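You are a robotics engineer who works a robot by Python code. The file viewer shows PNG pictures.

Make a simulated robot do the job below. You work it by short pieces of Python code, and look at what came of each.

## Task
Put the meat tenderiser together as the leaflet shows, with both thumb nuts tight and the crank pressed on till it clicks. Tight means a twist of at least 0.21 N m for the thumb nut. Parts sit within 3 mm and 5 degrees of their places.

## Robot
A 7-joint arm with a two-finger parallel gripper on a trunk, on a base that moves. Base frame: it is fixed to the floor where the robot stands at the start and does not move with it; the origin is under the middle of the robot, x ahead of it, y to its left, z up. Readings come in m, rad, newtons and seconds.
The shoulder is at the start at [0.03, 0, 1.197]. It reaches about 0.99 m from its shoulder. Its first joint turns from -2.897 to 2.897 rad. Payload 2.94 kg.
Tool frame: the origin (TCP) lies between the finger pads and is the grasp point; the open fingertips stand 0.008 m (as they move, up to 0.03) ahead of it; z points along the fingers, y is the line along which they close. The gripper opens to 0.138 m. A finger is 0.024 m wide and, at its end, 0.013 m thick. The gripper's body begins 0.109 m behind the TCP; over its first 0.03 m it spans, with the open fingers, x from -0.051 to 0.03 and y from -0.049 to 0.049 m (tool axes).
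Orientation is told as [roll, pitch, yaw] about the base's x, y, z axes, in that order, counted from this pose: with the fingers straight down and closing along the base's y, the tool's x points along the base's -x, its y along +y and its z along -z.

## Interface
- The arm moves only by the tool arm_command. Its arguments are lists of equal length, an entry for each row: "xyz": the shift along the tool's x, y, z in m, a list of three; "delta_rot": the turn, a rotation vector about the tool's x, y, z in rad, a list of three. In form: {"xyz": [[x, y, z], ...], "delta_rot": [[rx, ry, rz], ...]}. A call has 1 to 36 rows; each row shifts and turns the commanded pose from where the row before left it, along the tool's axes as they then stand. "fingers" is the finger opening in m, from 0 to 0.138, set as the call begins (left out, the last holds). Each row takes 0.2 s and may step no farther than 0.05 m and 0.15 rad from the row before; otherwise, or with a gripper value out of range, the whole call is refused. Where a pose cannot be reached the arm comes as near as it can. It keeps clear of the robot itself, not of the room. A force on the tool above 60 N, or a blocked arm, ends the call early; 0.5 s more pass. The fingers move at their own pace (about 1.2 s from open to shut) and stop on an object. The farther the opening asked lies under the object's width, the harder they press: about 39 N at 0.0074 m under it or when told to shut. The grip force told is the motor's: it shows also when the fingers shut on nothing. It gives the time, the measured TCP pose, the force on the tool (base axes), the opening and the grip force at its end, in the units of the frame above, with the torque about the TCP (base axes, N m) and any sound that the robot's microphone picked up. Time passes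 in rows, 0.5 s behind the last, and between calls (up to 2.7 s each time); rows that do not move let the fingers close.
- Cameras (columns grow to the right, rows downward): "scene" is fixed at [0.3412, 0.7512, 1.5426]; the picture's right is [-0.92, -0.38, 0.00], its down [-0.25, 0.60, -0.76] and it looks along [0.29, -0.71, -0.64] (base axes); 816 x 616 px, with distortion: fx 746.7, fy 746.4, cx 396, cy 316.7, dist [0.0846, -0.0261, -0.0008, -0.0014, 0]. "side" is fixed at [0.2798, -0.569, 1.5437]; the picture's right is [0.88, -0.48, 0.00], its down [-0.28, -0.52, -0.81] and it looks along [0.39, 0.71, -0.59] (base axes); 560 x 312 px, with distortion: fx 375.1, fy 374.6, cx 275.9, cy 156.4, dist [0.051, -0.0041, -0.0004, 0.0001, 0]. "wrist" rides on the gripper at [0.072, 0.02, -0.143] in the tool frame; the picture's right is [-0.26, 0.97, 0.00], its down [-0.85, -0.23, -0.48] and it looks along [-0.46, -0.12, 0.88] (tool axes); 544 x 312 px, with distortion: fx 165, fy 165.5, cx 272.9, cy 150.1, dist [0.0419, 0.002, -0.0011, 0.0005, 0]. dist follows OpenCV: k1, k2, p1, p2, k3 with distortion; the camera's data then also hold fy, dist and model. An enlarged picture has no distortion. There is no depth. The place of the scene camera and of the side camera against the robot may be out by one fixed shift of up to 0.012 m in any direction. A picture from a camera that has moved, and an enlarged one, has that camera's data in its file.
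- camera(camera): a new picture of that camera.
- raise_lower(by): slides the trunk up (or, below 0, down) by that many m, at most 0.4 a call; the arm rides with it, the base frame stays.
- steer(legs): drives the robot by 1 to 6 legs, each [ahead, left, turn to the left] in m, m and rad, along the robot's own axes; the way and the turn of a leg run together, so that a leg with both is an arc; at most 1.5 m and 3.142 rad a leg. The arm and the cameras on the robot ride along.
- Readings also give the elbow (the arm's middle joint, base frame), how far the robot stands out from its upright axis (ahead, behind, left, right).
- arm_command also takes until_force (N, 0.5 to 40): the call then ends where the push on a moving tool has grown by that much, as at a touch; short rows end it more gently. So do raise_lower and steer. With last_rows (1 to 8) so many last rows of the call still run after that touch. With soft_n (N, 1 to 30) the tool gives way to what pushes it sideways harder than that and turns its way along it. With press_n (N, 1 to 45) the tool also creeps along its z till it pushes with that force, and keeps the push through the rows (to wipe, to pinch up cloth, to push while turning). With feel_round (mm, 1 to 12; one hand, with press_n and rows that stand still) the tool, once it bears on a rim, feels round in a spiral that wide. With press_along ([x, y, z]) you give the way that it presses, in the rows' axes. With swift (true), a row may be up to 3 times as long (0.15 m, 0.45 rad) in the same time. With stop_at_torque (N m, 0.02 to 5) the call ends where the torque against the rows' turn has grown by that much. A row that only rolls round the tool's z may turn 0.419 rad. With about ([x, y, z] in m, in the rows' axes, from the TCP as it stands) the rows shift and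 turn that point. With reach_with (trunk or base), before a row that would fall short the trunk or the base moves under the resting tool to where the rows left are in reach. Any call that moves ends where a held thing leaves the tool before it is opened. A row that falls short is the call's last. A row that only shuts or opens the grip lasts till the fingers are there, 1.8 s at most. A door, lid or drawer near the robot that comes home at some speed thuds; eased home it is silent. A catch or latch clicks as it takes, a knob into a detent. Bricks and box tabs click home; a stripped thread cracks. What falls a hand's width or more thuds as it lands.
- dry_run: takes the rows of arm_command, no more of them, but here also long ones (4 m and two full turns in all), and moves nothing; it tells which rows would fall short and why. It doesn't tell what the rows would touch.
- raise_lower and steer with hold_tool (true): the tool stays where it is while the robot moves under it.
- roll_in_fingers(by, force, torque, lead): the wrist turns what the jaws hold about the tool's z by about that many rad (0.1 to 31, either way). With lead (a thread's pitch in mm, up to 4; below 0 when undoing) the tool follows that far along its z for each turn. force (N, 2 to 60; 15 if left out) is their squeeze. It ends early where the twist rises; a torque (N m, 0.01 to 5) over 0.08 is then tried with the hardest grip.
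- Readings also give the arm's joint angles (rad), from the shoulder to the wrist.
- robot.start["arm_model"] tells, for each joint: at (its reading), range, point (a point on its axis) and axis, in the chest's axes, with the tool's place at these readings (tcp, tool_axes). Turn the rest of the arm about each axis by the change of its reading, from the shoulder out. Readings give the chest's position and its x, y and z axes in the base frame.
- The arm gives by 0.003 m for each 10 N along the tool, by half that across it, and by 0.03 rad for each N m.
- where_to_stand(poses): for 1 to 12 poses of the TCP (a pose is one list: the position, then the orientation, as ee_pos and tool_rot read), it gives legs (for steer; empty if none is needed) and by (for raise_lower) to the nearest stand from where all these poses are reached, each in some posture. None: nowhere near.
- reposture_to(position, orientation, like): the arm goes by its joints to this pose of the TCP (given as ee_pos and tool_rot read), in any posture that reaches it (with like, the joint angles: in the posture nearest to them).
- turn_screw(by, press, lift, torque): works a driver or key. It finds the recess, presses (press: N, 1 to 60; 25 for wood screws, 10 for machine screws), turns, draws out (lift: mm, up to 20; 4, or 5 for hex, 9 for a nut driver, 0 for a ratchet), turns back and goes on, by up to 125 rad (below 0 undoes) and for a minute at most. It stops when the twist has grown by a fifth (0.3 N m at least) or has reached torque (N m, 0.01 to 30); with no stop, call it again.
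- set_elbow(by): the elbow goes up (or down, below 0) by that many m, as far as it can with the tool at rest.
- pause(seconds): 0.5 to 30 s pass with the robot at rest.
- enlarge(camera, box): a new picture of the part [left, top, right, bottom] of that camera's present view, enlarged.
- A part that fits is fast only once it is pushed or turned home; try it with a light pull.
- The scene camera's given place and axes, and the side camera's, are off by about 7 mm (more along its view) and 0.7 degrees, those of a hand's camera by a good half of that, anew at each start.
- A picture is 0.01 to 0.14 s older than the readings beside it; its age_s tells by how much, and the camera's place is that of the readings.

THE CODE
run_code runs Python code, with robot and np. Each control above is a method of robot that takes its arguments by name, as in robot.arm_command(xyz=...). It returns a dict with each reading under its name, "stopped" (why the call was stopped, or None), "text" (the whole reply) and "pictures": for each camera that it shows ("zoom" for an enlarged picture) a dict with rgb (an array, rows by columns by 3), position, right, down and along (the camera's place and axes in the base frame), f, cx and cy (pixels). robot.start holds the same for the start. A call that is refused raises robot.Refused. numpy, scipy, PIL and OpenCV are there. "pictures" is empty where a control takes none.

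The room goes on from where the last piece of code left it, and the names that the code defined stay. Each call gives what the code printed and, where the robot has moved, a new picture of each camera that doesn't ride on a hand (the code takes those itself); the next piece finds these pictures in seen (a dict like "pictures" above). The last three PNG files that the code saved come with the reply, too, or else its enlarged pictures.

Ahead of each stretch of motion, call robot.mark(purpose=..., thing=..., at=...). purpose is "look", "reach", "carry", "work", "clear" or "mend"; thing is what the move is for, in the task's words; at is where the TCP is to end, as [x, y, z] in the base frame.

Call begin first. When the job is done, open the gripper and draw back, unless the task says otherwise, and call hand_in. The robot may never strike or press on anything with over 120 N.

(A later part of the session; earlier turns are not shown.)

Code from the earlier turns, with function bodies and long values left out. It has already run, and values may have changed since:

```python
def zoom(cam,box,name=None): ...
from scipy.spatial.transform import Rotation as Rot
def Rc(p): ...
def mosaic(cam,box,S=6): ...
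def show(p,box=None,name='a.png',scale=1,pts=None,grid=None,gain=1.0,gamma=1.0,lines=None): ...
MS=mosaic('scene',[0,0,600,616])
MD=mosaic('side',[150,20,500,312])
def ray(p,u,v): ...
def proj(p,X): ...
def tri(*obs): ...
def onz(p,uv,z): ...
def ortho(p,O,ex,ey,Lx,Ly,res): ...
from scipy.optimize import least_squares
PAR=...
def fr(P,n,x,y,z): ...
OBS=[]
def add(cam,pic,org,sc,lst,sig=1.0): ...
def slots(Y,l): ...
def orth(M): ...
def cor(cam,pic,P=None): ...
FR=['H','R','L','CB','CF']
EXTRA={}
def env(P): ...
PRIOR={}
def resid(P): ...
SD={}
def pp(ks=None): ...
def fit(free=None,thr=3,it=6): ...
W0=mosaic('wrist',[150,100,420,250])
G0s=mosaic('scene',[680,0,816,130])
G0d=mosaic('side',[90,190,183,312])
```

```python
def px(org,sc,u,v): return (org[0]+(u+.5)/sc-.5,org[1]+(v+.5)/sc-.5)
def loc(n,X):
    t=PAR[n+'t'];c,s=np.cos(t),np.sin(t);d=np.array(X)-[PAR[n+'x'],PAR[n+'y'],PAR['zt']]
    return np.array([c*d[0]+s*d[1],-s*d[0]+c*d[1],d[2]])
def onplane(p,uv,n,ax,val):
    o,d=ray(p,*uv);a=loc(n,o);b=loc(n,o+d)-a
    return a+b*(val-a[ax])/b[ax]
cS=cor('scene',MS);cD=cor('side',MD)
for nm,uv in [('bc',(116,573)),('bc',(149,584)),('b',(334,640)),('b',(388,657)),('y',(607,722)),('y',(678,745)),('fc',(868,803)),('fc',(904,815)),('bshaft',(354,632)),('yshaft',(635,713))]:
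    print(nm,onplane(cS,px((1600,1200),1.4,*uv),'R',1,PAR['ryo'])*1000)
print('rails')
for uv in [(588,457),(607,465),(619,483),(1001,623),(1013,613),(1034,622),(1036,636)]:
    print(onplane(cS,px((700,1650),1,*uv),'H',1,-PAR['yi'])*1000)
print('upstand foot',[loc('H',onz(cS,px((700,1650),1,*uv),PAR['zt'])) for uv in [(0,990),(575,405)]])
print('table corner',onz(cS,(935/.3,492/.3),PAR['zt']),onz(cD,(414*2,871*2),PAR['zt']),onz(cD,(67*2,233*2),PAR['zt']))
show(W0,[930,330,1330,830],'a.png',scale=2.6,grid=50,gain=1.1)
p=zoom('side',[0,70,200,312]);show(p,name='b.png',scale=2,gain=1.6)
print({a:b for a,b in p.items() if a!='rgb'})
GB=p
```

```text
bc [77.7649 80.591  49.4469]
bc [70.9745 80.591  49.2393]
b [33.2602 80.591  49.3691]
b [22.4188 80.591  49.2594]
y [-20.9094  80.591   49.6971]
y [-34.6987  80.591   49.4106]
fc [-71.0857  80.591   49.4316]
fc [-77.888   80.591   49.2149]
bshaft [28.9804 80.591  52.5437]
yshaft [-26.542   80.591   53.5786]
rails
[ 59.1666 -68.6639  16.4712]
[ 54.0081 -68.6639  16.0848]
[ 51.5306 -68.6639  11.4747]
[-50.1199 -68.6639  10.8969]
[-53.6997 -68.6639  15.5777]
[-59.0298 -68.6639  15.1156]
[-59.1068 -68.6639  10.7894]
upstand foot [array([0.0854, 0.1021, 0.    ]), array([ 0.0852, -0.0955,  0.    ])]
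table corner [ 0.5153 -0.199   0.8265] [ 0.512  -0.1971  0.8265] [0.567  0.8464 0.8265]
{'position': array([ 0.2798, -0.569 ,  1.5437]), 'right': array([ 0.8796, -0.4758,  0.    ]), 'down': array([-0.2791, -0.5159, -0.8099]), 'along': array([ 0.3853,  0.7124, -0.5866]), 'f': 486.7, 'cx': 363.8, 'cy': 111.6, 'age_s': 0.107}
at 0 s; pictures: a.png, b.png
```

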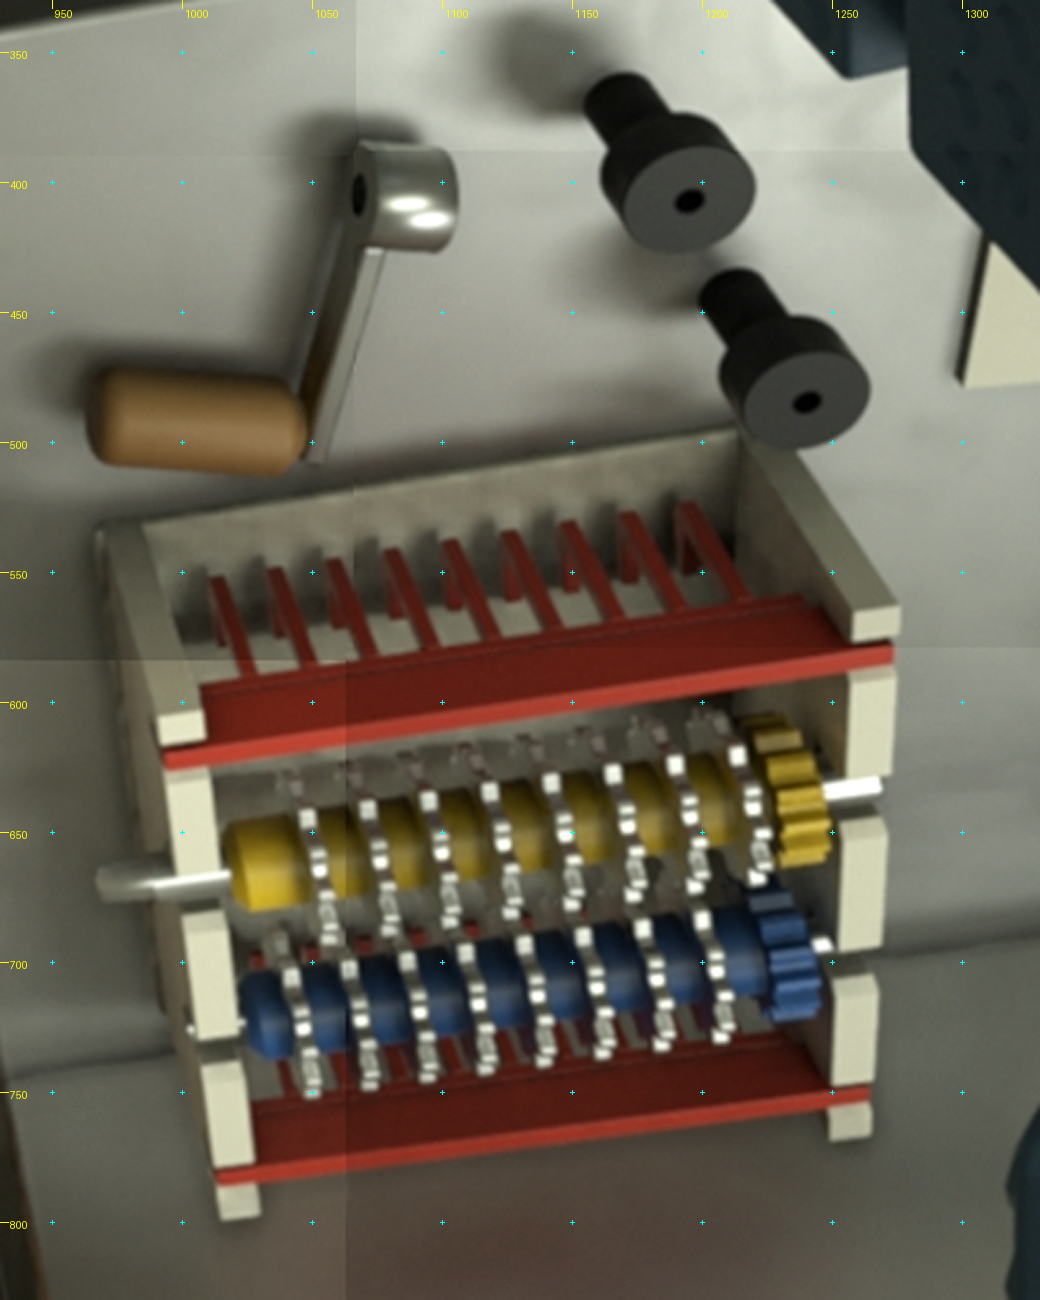

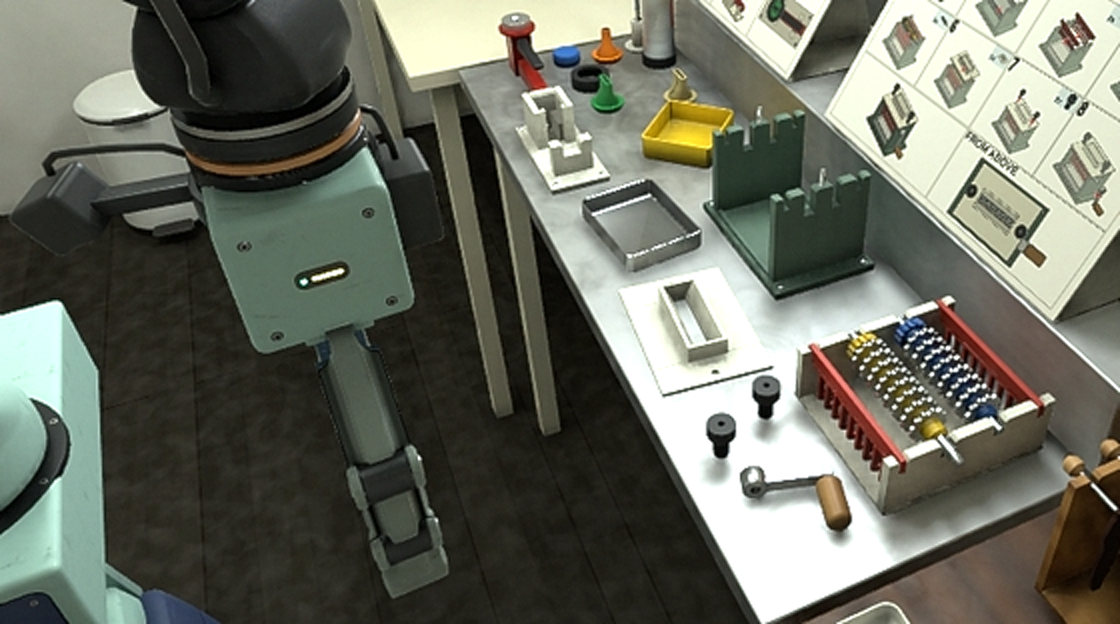

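```python
def newid(pic,i):
    pic['id']=i
    for k in ['px','py','pz']: PAR[i+k]=0.;PRIOR[i+k]=(0,0.0003)
    for k in ['rx','ry','rz']: PAR[i+k]=0.;PRIOR[i+k]=(0,0.001)
newid(W0,'w0')
add('wrist',W0,(930,330),2.6,[('V(N2x,N2y,zt+nh)',(690,200)),('V(N1x,N1y,zt+nh)',(807,402)),('L(la,-lb,lt)',(966,387)),
('R(-ra,-ryo,rh)',(157,714)),('R(-ra,-ryi,rh)',(201,707)),('R(-ra,ryi,rh)',(852,610)),('R(-ra,ryo,rh)',(899,604)),('R(ra,ryi,rh)',(829,1141)),('R(ra,ryo,rh)',(871,1135)),('R(ra,-ryo,rh)',(221,1221)),('R(ra,-ryi,rh)',(260,1216)),
('CF(-cw,-cl,ctop)',(164,754)),('CF(cw,-cl,ctop)',(166,770)),('CF(-cw,cl,ctop)',(893,644)),('CF(cw,cl,ctop)',(892,661)),
('CB(-cw,-cl,ctop)',(215,1171)),('CB(cw,-cl,ctop)',(217,1185)),('CB(-cw,cl,ctop)',(869,1086)),('CB(cw,cl,ctop)',(868,1100))],0.6)
fit();pp()
def tray():
    cS=cor('scene',MS);cD=cor('side',MD)
    E={'right':([(380,612),(762,722)],[(325,465),(690,331)]),'left':([(50,1150),(475,1286)],[(66,149),(393,42)]),'back':([(325,631),(37,1100)],[(437,49),(697,310)]),'front':([(785,765),(535,1262)],[(48,185),(293,458)])}
    def f(x):
        cx,cy,t,a,b,h=x;out=[]
        for k,(s,d) in E.items():
            for c,org,sc,L in[(cS,(1300,2000),1,s),(cD,(400,700),2.4,d)]:
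                for uv in L:
                    X=onz(c,px(org,sc,*uv),PAR['zt']+h)-[cx,cy,0]
                    u=np.cos(t)*X[0]+np.sin(t)*X[1];v=-np.sin(t)*X[0]+np.cos(t)*X[1]
                    out.append({'right':v+b,'left':v-b,'back':u-a,'front':u+a}[k])
        return np.array(out)
    s=least_squares(f,[.63,.32,0,.05,.065,.025]);print('tray',s.x,np.abs(s.fun).max());return s.x
TR=tray()
def Rtool(rpy): return Rot.from_euler('xyz',rpy).as_matrix()@np.diag([-1.,1,-1])
R0=Rtool(robot.start['tool_rot']);p0=np.array(robot.start['ee_pos'])
cW=cor('wrist',W0)
L=[]
for s in (1,-1):
    L.append(proj(cW,[p0+R0@np.array(q) for q in [(.012,s*.069,.008),(-.012,s*.069,.008),(-.012,s*.069,-.02),(.012,s*.069,-.02),(.012,s*.069,.008)]]))
show(W0,[0,280,450,830],'a.png',scale=2,grid=50,gain=1.5,lines=L)
show(W0,[1100,80,1600,600],'b.png',scale=2,grid=50,gain=2,lines=L)
```

```text
rms 0.6429167784757687
zt=823.4±3.8; Hx=792.3±3.8; Hy=218.2±3.3; Ht=-53.2±2.6; a=59.6±0.3; yi=68.8±0.4; yo=80.5±0.4; h=123.9±0.7; hb=12.0±0.3; xc=45.9±0.3; wc=3.5±0.1; zc=108.1±0.6; xr=17.0±0.1; wb=5.0±0.1; wy=6.5±0.1; zb=94.7±0.6; zy=93.3±0.5; zs=143.9±0.8; ys=74.7±0.4; sx=54.8±0.3; sy=90.7±0.5; sz=12.2±0.3; Rx=750.8±3.6; Ry=-93.9±2.6; Rt=-52.1±2.6; ra=89.5±0.5; ryi=70.8±0.4; ryo=80.7±0.4; rh=65.0±0.4; Lx=619.3±3.2; Ly=127.2±2.9; Lt=-150.3±2.7; la=59.5±0.3; lb=85.5±0.5; lt=4.5±0.2; ca=21.9±0.2; cb=51.9±0.3; ch=25.3±0.3; CBx=825.1±3.9; CBy=-97.8±2.7; CBt=-54.8±2.8; CFx=676.3±3.3; CFy=-89.9±2.6; CFt=-53.0±2.8; cw=2.7±0.1; cl=80.1±0.4; ctop=64.4±0.4; cbot=49.7±0.4; N1x=627.2±3.1; N1y=-16.2±2.6; N2x=565.9±2.9; N2y=-38.5±2.5; nh=39.6±0.3; scenepx=0.8±3.3; scenepy=-0.8±3.2; scenepz=0.5±4.6; scenerx=6.7±0.6; scenery=-6.2±2.1; scenerz=3.4±1.7; sidepx=1.0±3.1; sidepy=2.6±3.0; sidepz=-3.5±4.3; siderx=7.3±0.8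; sidery=-3.2±2.2; siderz=-0.8±1.7; wristpx=1.2±2.1; wristpy=0.1±2.1; wristpz=-0.5±2.9; wristrx=-4.3±1.7; wristry=2.2±2.0; wristrz=3.2±2.4; shx=-1.5±3.2; shy=-6.0±3.3; shz=-1.2±3.4; w0px=0.0±0.3; w0py=0.0±0.3; w0pz=0.0±0.3; w0rx=-0.3±1.0; w0ry=0.1±1.0; w0rz=0.2±1.0
tray [0.6429 0.314  0.0568 0.0493 0.0662 0.0254] 0.0007960052145143878
at 0 s; pictures: a.png, b.png
```

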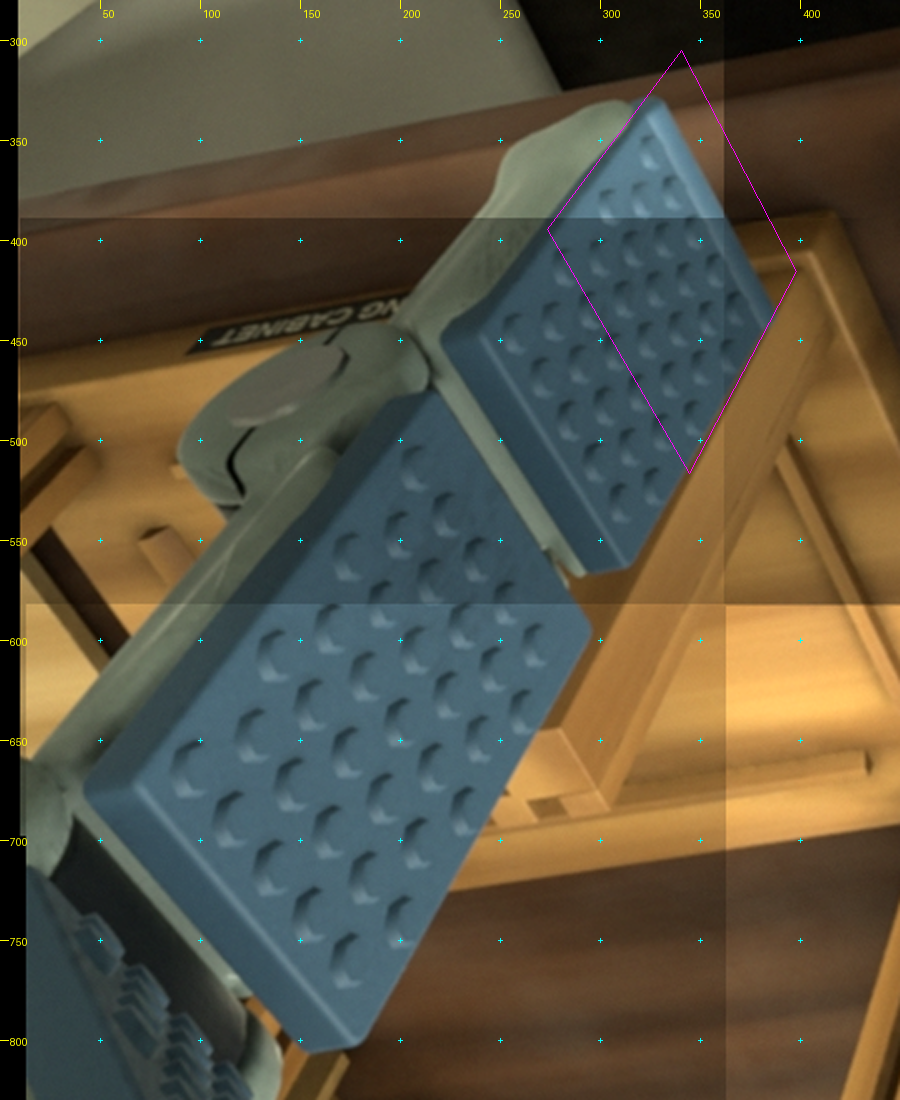

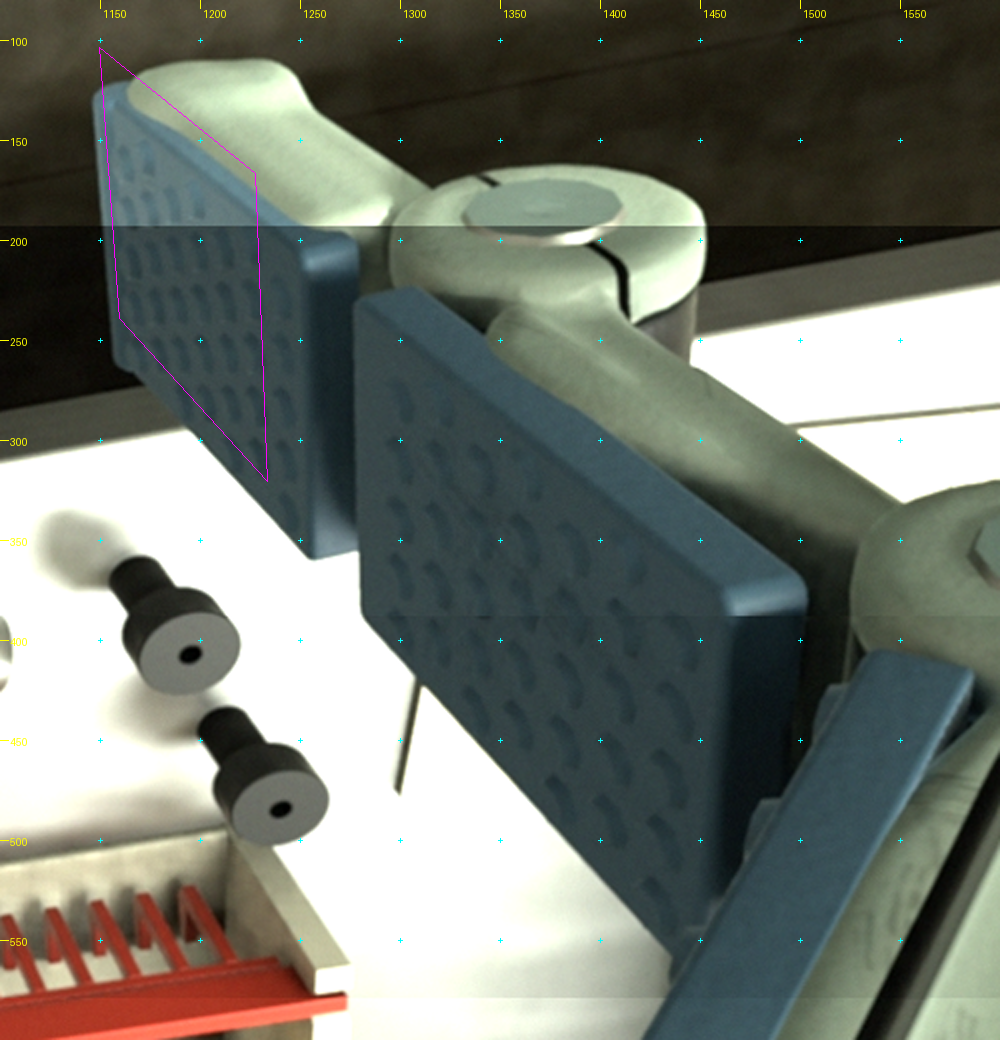

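```python
cS=cor('scene',MS)
for uv in [(825,1026),(800,1020),(905,992),(880,984)]: print('leg',onz(cS,(uv[0]/.3,uv[1]/.3),0))
print('brown corner',onz(cS,(1023/.3,508/.3),0.825))
h=np.pi/2
poses=[[.643,.314,.85,0,0,h],[.792,.218,.86,0,0,h],[.838,.216,1.05,0,0,h],[.825,-.098,.89,0,0,h],[.825,-.098,1.0,0,0,h],[.566,-.04,.87,0,0,h],[.796,.293,1.05,0,0,h],[.62,-.14,.85,0,0,h]]
print(robot.where_to_stand(poses=poses)['text'])
AM=robot.start['arm_model']
def fk(q,full=False):
    T=np.eye(4);pts=[]
    for i in range(7):
        a=np.array(AM['axis'][i]);a/=np.linalg.norm(a);p=np.array(AM['point'][i])
        pts.append(T[:3,:3]@p+T[:3,3])
        R=Rot.from_rotvec(a*(q[i]-AM['at'][i])).as_matrix();M=np.eye(4);M[:3,:3]=R;M[:3,3]=p-R@p;T=T@M
    P=T[:3,:3]@np.array(AM['tcp'])+T[:3,3];R=T[:3,:3]@np.array(AM['tool_axes']).T
    return (P,R,pts) if full else (P,R)
def ik(P,R,q0):
    lo,hi=np.array(AM['range']).T
    def f(q):
        p,r=fk(q);return np.r_[(p-P)*10,Rot.from_matrix(r@R.T).as_rotvec()*3,(q-q0)*0.01]
    s=least_squares(f,np.clip(q0,lo+1e-3,hi-1e-3),bounds=(lo,hi));return s.x,np.abs(s.fun[:6]).max()
for b in [(0.17,0.12),(0.2,0.14)]:
    for p in poses:
        q,e=ik(np.array(p[:3])-[b[0],b[1],1.1976],Rtool(p[3:]),np.array(AM['at']));print(b,p[:3],q,round(e,4))
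```

```text
leg [ 0.5466 -0.1618  0.    ]
leg [ 0.5786 -0.1576  0.    ]
leg [ 0.4666 -0.2474  0.    ]
leg [ 0.4999 -0.2462 -0.    ]
brown corner [ 0.4358 -0.2141  0.825 ]
legs: [[0.3, 0.075, 0.0]]
by: 0.0
(0.17, 0.12) [0.643, 0.314, 0.85] [-0.3939  0.8316  0.0237  1.8213 -0.0374  0.4893 -1.1278] 0.0001
(0.17, 0.12) [0.792, 0.218, 0.86] [-0.2003  1.0329 -0.0599  1.3159  0.0719  0.7951 -1.4516] 0.0001
(0.17, 0.12) [0.838, 0.216, 1.05] [-0.257   0.9014 -0.227   0.9916  0.186   1.2664 -1.5123] 0.0001
(0.17, 0.12) [0.825, -0.098, 0.89] [ 0.2735  1.1612 -0.1381  0.9485  0.1468  1.0403 -1.9742] 0.0001
(0.17, 0.12) [0.825, -0.098, 1.0] [ 0.2429  1.0121 -0.211   0.9237  0.19    1.2219 -1.9923] 0.0001
(0.17, 0.12) [0.566, -0.04, 0.87] [ 0.5258  0.6694  0.1304  2.132  -0.2355  0.3534 -1.7727] 0.0001
(0.17, 0.12) [0.796, 0.293, 1.05] [-0.3995  0.8155 -0.2151  1.1507  0.168   1.1921 -1.3825] 0.0001
(0.17, 0.12) [0.62, -0.14, 0.85] [ 0.6254  0.85    0.0917  1.7814 -0.1399  0.5166 -2.0137] 0.0001
(0.2, 0.14) [0.643, 0.314, 0.85] [-0.3602  0.7807  0.0463  1.9523 -0.0818  0.4105 -1.1026] 0.0001
(0.2, 0.14) [0.792, 0.218, 0.86] [-0.1575  0.9596 -0.0294  1.4767  0.0371  0.706  -1.4583] 0.0001
(0.2, 0.14) [0.838, 0.216, 1.05] [-0.2488  0.7911 -0.2208  1.1965  0.1698  1.1716 -1.545 ] 0.0001
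(0.2, 0.14) [0.825, -0.098, 0.89] [ 0.3241  1.0897 -0.1099  1.095   0.1186  0.9628 -2.0138] 0.0001
(0.2, 0.14) [0.825, -0.098, 1.0] [ 0.2795  0.9346 -0.1999  1.0735  0.1759  1.1491 -2.0426] 0.0001
(0.2, 0.14) [0.566, -0.04, 0.87] [ 0.6232  0.6482  0.1481  2.1929 -0.2889  0.3183 -1.8004] 0.0002
(0.2, 0.14) [0.796, 0.293, 1.05] [-0.3973  0.7124 -0.2142  1.3382  0.1559  1.1075 -1.4067] 0.0001
(0.2, 0.14) [0.62, -0.14, 0.85] [ 0.7096  0.8296  0.1097  1.8345 -0.1737  0.4869 -2.0523] 0.0001
at 0 s; pictures: scene, side
```

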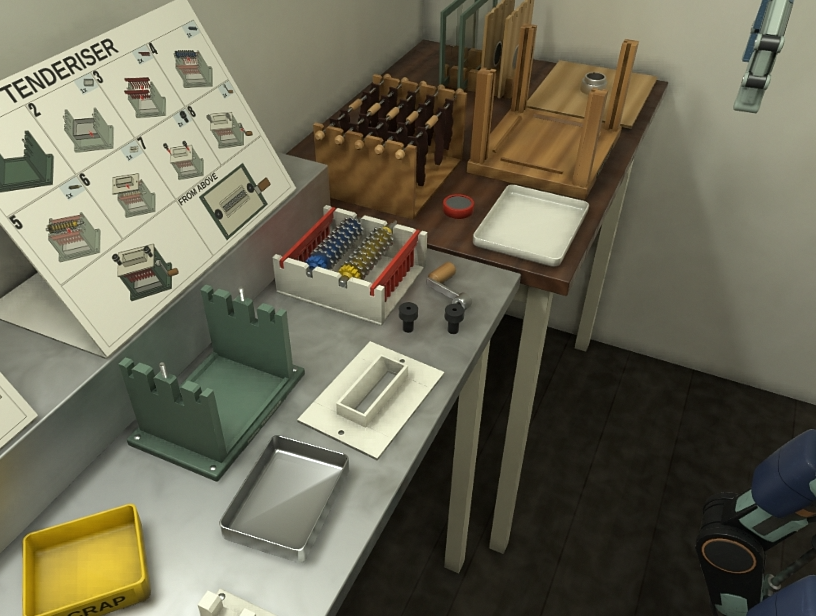

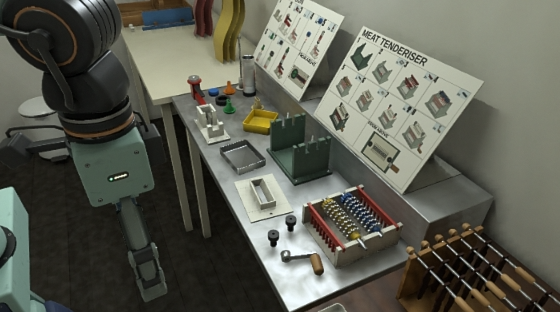

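```python
S={'r':robot.start}
def upd(r,quiet=False):
    if 'ee_pos' in r: S['r']=r
    if not quiet:
        skip=('elbow','trunk travel','robot x','stands out','chest axes')
        print(' | '.join(l for l in r['text'].split('\n') if not l.startswith(skip)))
    return r
def cur(): return np.array(S['r']['ee_pos']),Rtool(S['r']['tool_rot'])
robot.mark(purpose='reach',thing='tray',at=[0.643,0.314,0.85])
r=upd(robot.steer(legs=[[0.2,0.14,0.0]]))
print(r['text'])
```

```text
t: 2.0 | ee_pos: [0.4764, -0.0788, 1.1706] | tool_rot: [-0.001, 0.0, 0.003] | wrist_force: [-0.3, 0.4, 1.2] | wrist_torque: [0.01, -0.01, 0.0] | grip_width: 0.138 | finger_force: 0.2 | joint angles: [-0.346, -0.183, -0.963, 2.101, -0.166, 1.152, -0.541] | chest position: [0.1975, 0.1398, 1.1989]
t: 2.0
ee_pos: [0.4764, -0.0788, 1.1706]
tool_rot: [-0.001, 0.0, 0.003]
wrist_force: [-0.3, 0.4, 1.2]
wrist_torque: [0.01, -0.01, 0.0]
grip_width: 0.138
finger_force: 0.2
joint angles: [-0.346, -0.183, -0.963, 2.101, -0.166, 1.152, -0.541]
elbow: [0.1918, 0.0962, 1.5552]
trunk travel left (down, up): [-0.417, 0.036]
robot x, y, heading: [0.1955, 0.1393, -0.001]
stands out: [0.329, 0.283, 0.283, 0.312]
chest position: [0.1975, 0.1398, 1.1989]
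chest axes: [[1.0, 0.0025, 0.0004], [-0.0025, 1.0, 0.0001], [-0.0004, -0.0001, 1.0]]
at 2 s; pictures: scene, side
```

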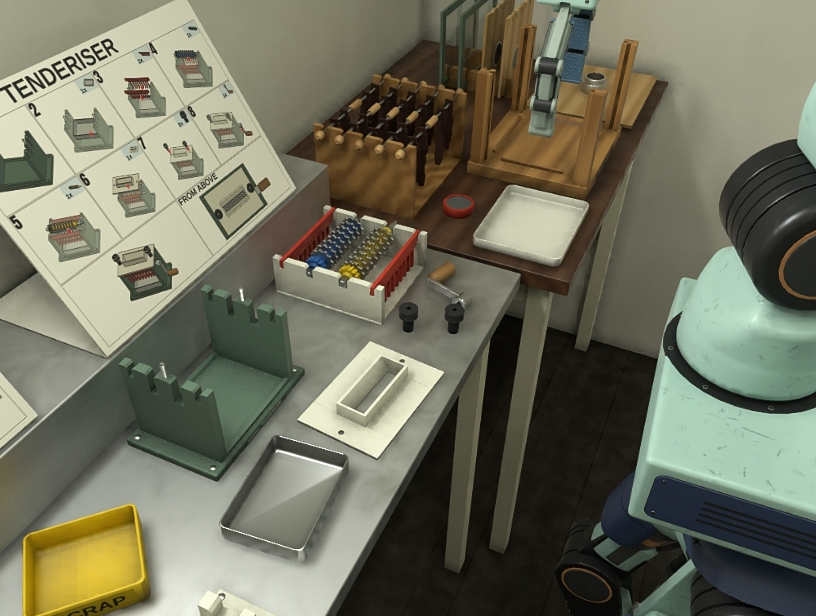

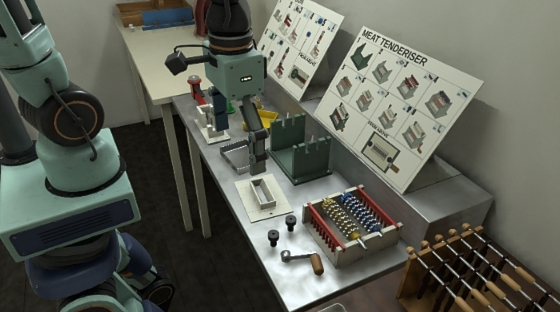

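```python
def wshot(i,box):
    W=mosaic('wrist',box);newid(W,i);W['tp'],W['tR']=cur();W['gw']=S['r']['grip_width'];return W
def known():
    return sorted(set(o[5] for o in OBS))
def P3(e): return eval(e,env(PAR))
W1=wshot('w1',[240,60,520,230])
pts=proj(cor('wrist',W1),[P3(e) for e in known()])
show(W1,[0,100,700,800],'a.png',scale=1.8,grid=50,gain=1.2,pts=pts)
show(W1,[700,100,1600,900],'b.png',scale=1.5,grid=50,gain=1.5,pts=pts)
```

```text
at 2 s; pictures: a.png, b.png
```

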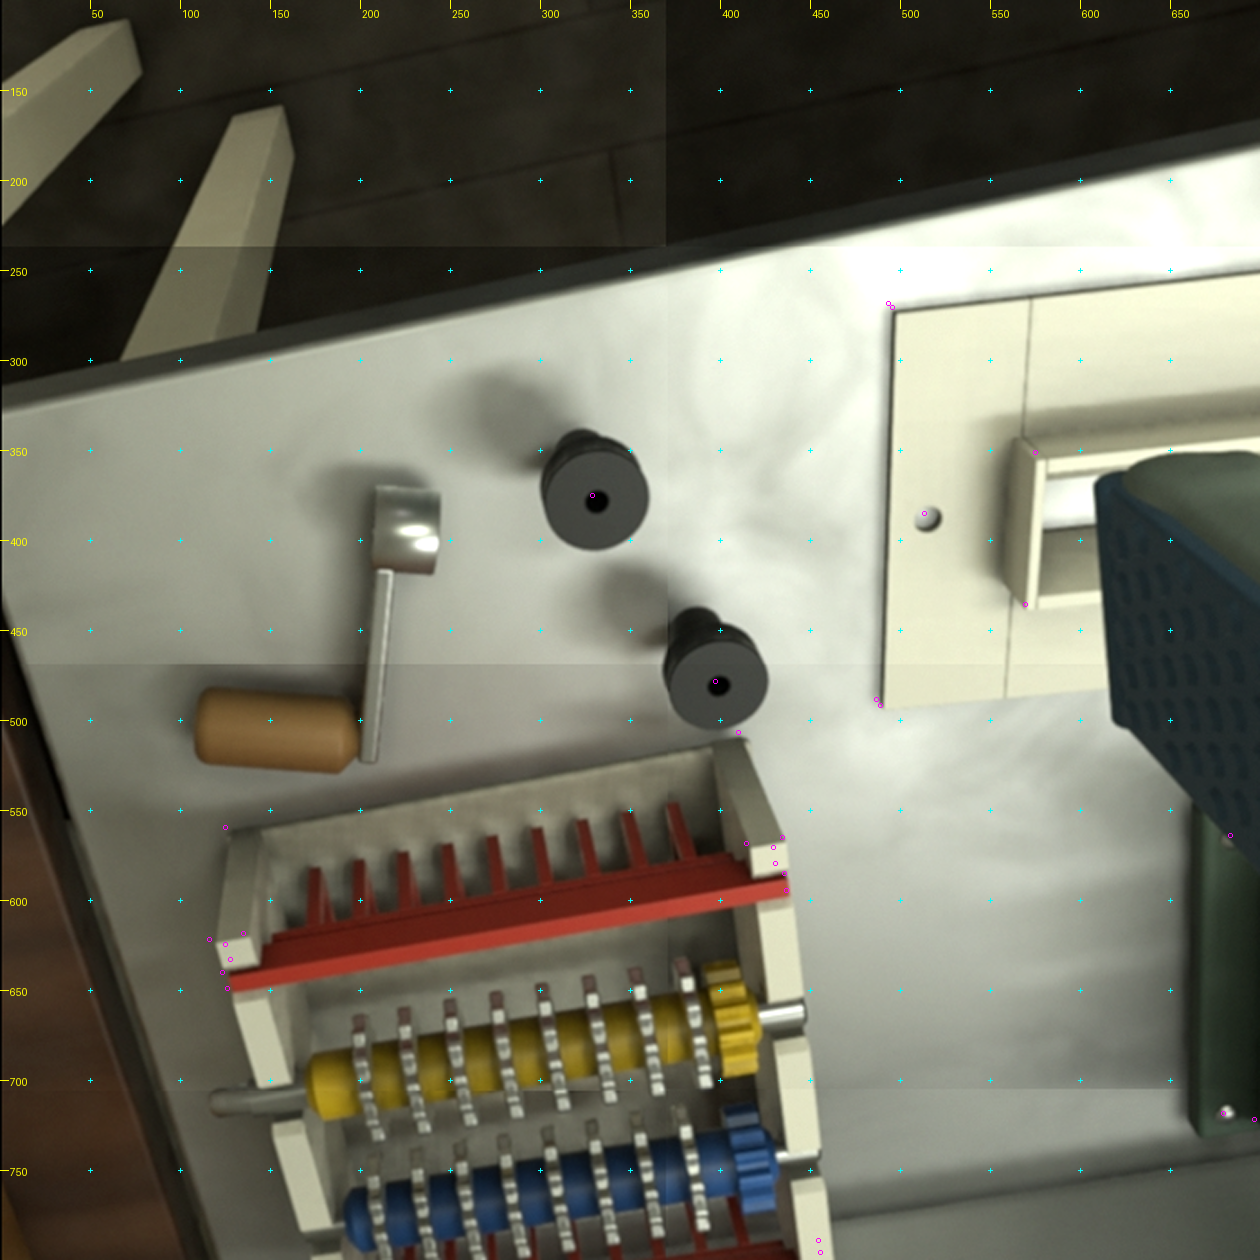

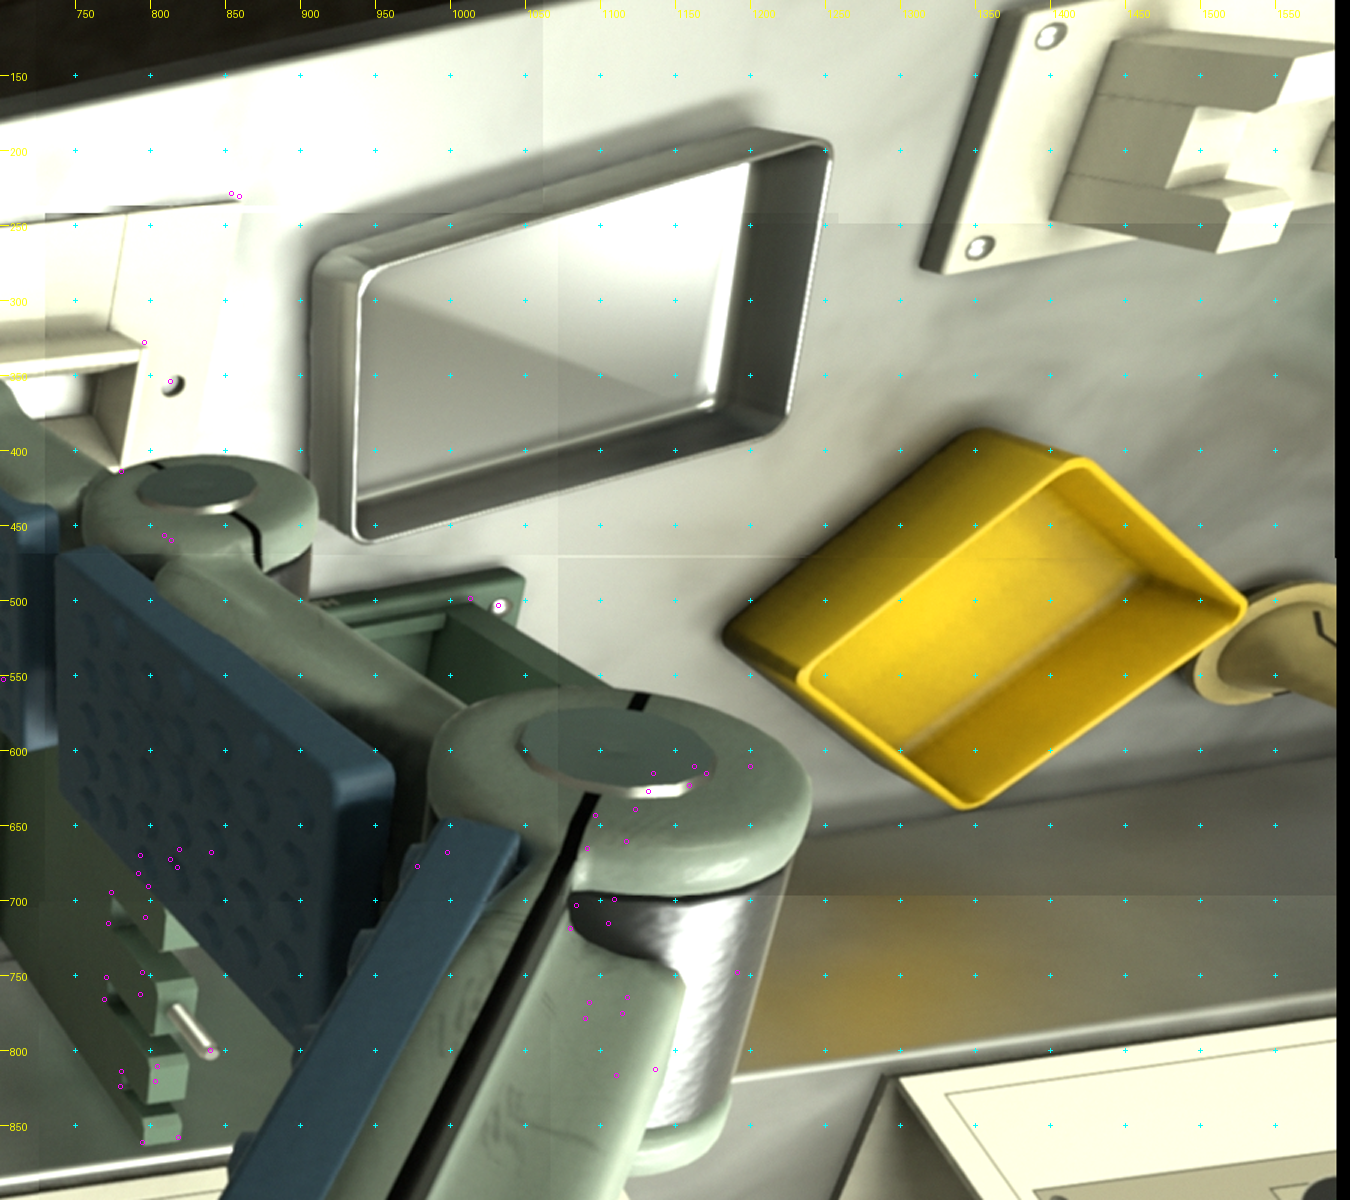

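```python
add('wrist',W1,(0,100),1.8,[('V(N2x,N2y,zt+nh)',(597,501)),('V(N1x,N1y,zt+nh)',(719,686)),('L(-la,-lb,lt)',(897,313)),('L(la,-lb,lt)',(884,708)),('L(0,-ys,lt)',(928,519)),('L(-ca,-cb,ch)',(1038,459)),('L(ca,-cb,ch)',(1028,609)),('R(-ra,-ryo,rh)',(216,943)),('R(-ra,-ryi,rh)',(255,938)),('R(-ra,ryi,rh)',(750,848)),('R(-ra,ryo,rh)',(786,842)),('CF(-cw,cl,ctop)',(788,878)),('CF(cw,cl,ctop)',(790,894)),('CF(-cw,-cl,ctop)',(228,977)),('CF(cw,-cl,ctop)',(232,992)),('H(sx,-sy,sz)',(1225,1114))],0.7)
add('wrist',W1,(700,100),1.5,[('L(0,ys,lt)',(173,385)),('L(-la,lb,lt)',(242,202)),('H(-sx,sy,sz)',(499,607)),('H(0,-ys,zs)',(211,1053)),('H(a,-yo,h)',(145,1144)),('H(a,-yi,h)',(180,1140))],0.8)
fit();pp(['zt','Hx','Hy','Ht','Rx','Ry','Rt','a','h','wristpx','wristpy','wristpz','wristrx','wristry','wristrz']);TR=tray()
from scipy.spatial.transform import Slerp
def plan(way,start=None,v=0.045,w=0.13,blend=0.03,acc=0.015,vend=0.006):
    """way: list of (pos,R or None); rounded corners, eased speed. Gives poses for each row."""
    p,R=start or cur();Ps=[np.array(p,float)];Rs=[R]
    for a,b in way: Ps.append(np.array(a,float));Rs.append(Rs[-1] if b is None else b)
    rv=[Rot.from_matrix(r@R.T).as_rotvec()*(v/w) for r in Rs]
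    Q=np.c_[Ps,rv];pts=[Q[0]]
    nrm=lambda d:np.maximum(np.linalg.norm(d[...,:3],axis=-1),np.linalg.norm(d[...,3:],axis=-1))
    for i in range(1,len(Q)-1):
        a,b=Q[i-1]-Q[i],Q[i+1]-Q[i];la,lb=nrm(a),nrm(b)
        bl=blend[i-1] if hasattr(blend,'__len__') else blend
        d=min(bl,la*(.5 if i>1 else .95),lb*(.5 if i<len(Q)-2 else .95))
        A,B=Q[i]+a/la*d,Q[i]+b/lb*d
        for t in np.linspace(0,1,12): pts.append((1-t)**2*A+2*t*(1-t)*Q[i]+t*t*B)
    pts.append(Q[-1]);pts=np.array(pts);s=np.r_[0,np.cumsum(nrm(np.diff(pts,axis=0)))];L=s[-1]
    n=1
    while True:
        k=np.arange(n);st=np.minimum(v,np.minimum(acc*(k+0.7),vend+acc*(n-1-k)))
        if st.sum()>=L: break
        n+=1
    ss=np.cumsum(st)*L/st.sum()
    out=np.stack([np.interp(ss,s,pts[:,j]) for j in range(6)],1)
    return [(o[:3],Rot.from_rotvec(o[3:]*w/v).as_matrix()@R) for o in out]
def rows(poses,start=None):
    p,R=start or cur();X=[];D=[]
    for a,b in poses:
        X.append((R.T@(a-p)).tolist());D.append(Rot.from_matrix(R.T@b).as_rotvec().tolist());p,R=a,b
    return X,D
def go(way,hold=0,start=None,pl={},**kw):
    X,D=rows(plan(way,start=start,**pl),start)
    X+=[[0,0,0]]*hold;D+=[[0,0,0]]*hold
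    r=upd(robot.arm_command(xyz=X,delta_rot=D,**kw))
    print('  rows',len(X),'err mm',(cur()[0]-np.array(way[-1][0]))*1000,'stopped',r['stopped'])
    return r
def Rz(y): return Rtool([0,0,y])
r=go([([TR[0],TR[1],0.955],Rz(np.pi/2+TR[2]))],fingers=0.124,hold=0)
```

```text
rms 0.6714227105491478
wrist w1 R(-ra,-ryi,rh) [-4.0922 -0.4959]
zt=818.9±3.0; Hx=797.9±2.8; Hy=220.5±2.5; Ht=-54.2±2.1; Rx=755.8±2.6; Ry=-94.1±2.3; Rt=-53.2±2.1; a=60.1±0.2; h=124.9±0.4; wristpx=0.9±2.1; wristpy=-0.2±2.1; wristpz=-0.8±2.9; wristrx=-3.6±1.2; wristry=3.2±1.5; wristrz=1.9±1.9
tray [0.6473 0.3172 0.0559 0.0497 0.0668 0.0256] 0.0007977664487958738
t: 5.8 | ee_pos: [0.6469, 0.3181, 0.9551] | tool_rot: [-0.004, 0.002, 1.625] | wrist_force: [-0.7, 0.2, 0.6] | wrist_torque: [0.02, 0.01, 0.01] | grip_width: 0.1241 | finger_force: 0.1 | joint angles: [-0.667, 0.571, -0.325, 1.95, 0.278, 0.66, -1.452] | joints allow a turn about the tool's z of: [5.061, -2.618] | chest position: [0.1986, 0.1403, 1.1978]
  rows 16 err mm [-0.3932  0.8753  0.1   ] stopped None
at 6 s; pictures: scene, side
```

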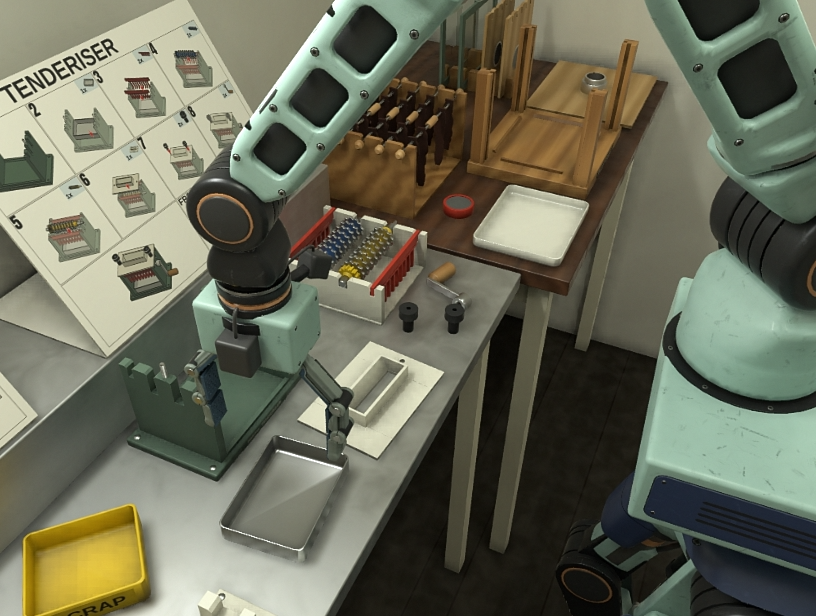

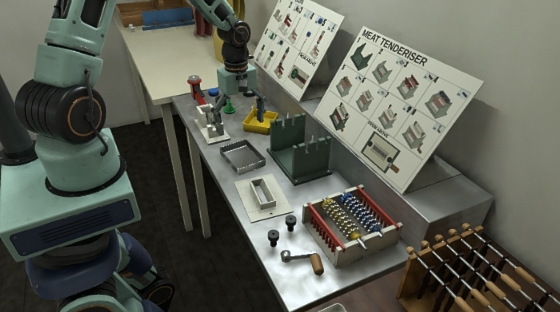

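```python
W2=wshot('w2',[60,0,440,230])
def fshot(cam,box):
    W=mosaic(cam,box);W['tp'],W['tR']=cur();W['gw']=S['r']['grip_width'];return W
S2=fshot('scene',[170,330,380,475]);D2=fshot('side',[195,80,288,145])
pts=proj(cor('wrist',W2),[P3(e) for e in known()])
show(W2,[0,0,1100,1300],'a.png',scale=1.1,grid=100,gain=1.5,pts=pts)
show(W2,[900,0,2000,1000],'b.png',scale=1.2,grid=100,gain=1.0,pts=pts)
show(S2,None,'c.png',scale=1.2,grid=100,gain=1.3)
```

```text
at 6 s; pictures: a.png, b.png, c.png
```

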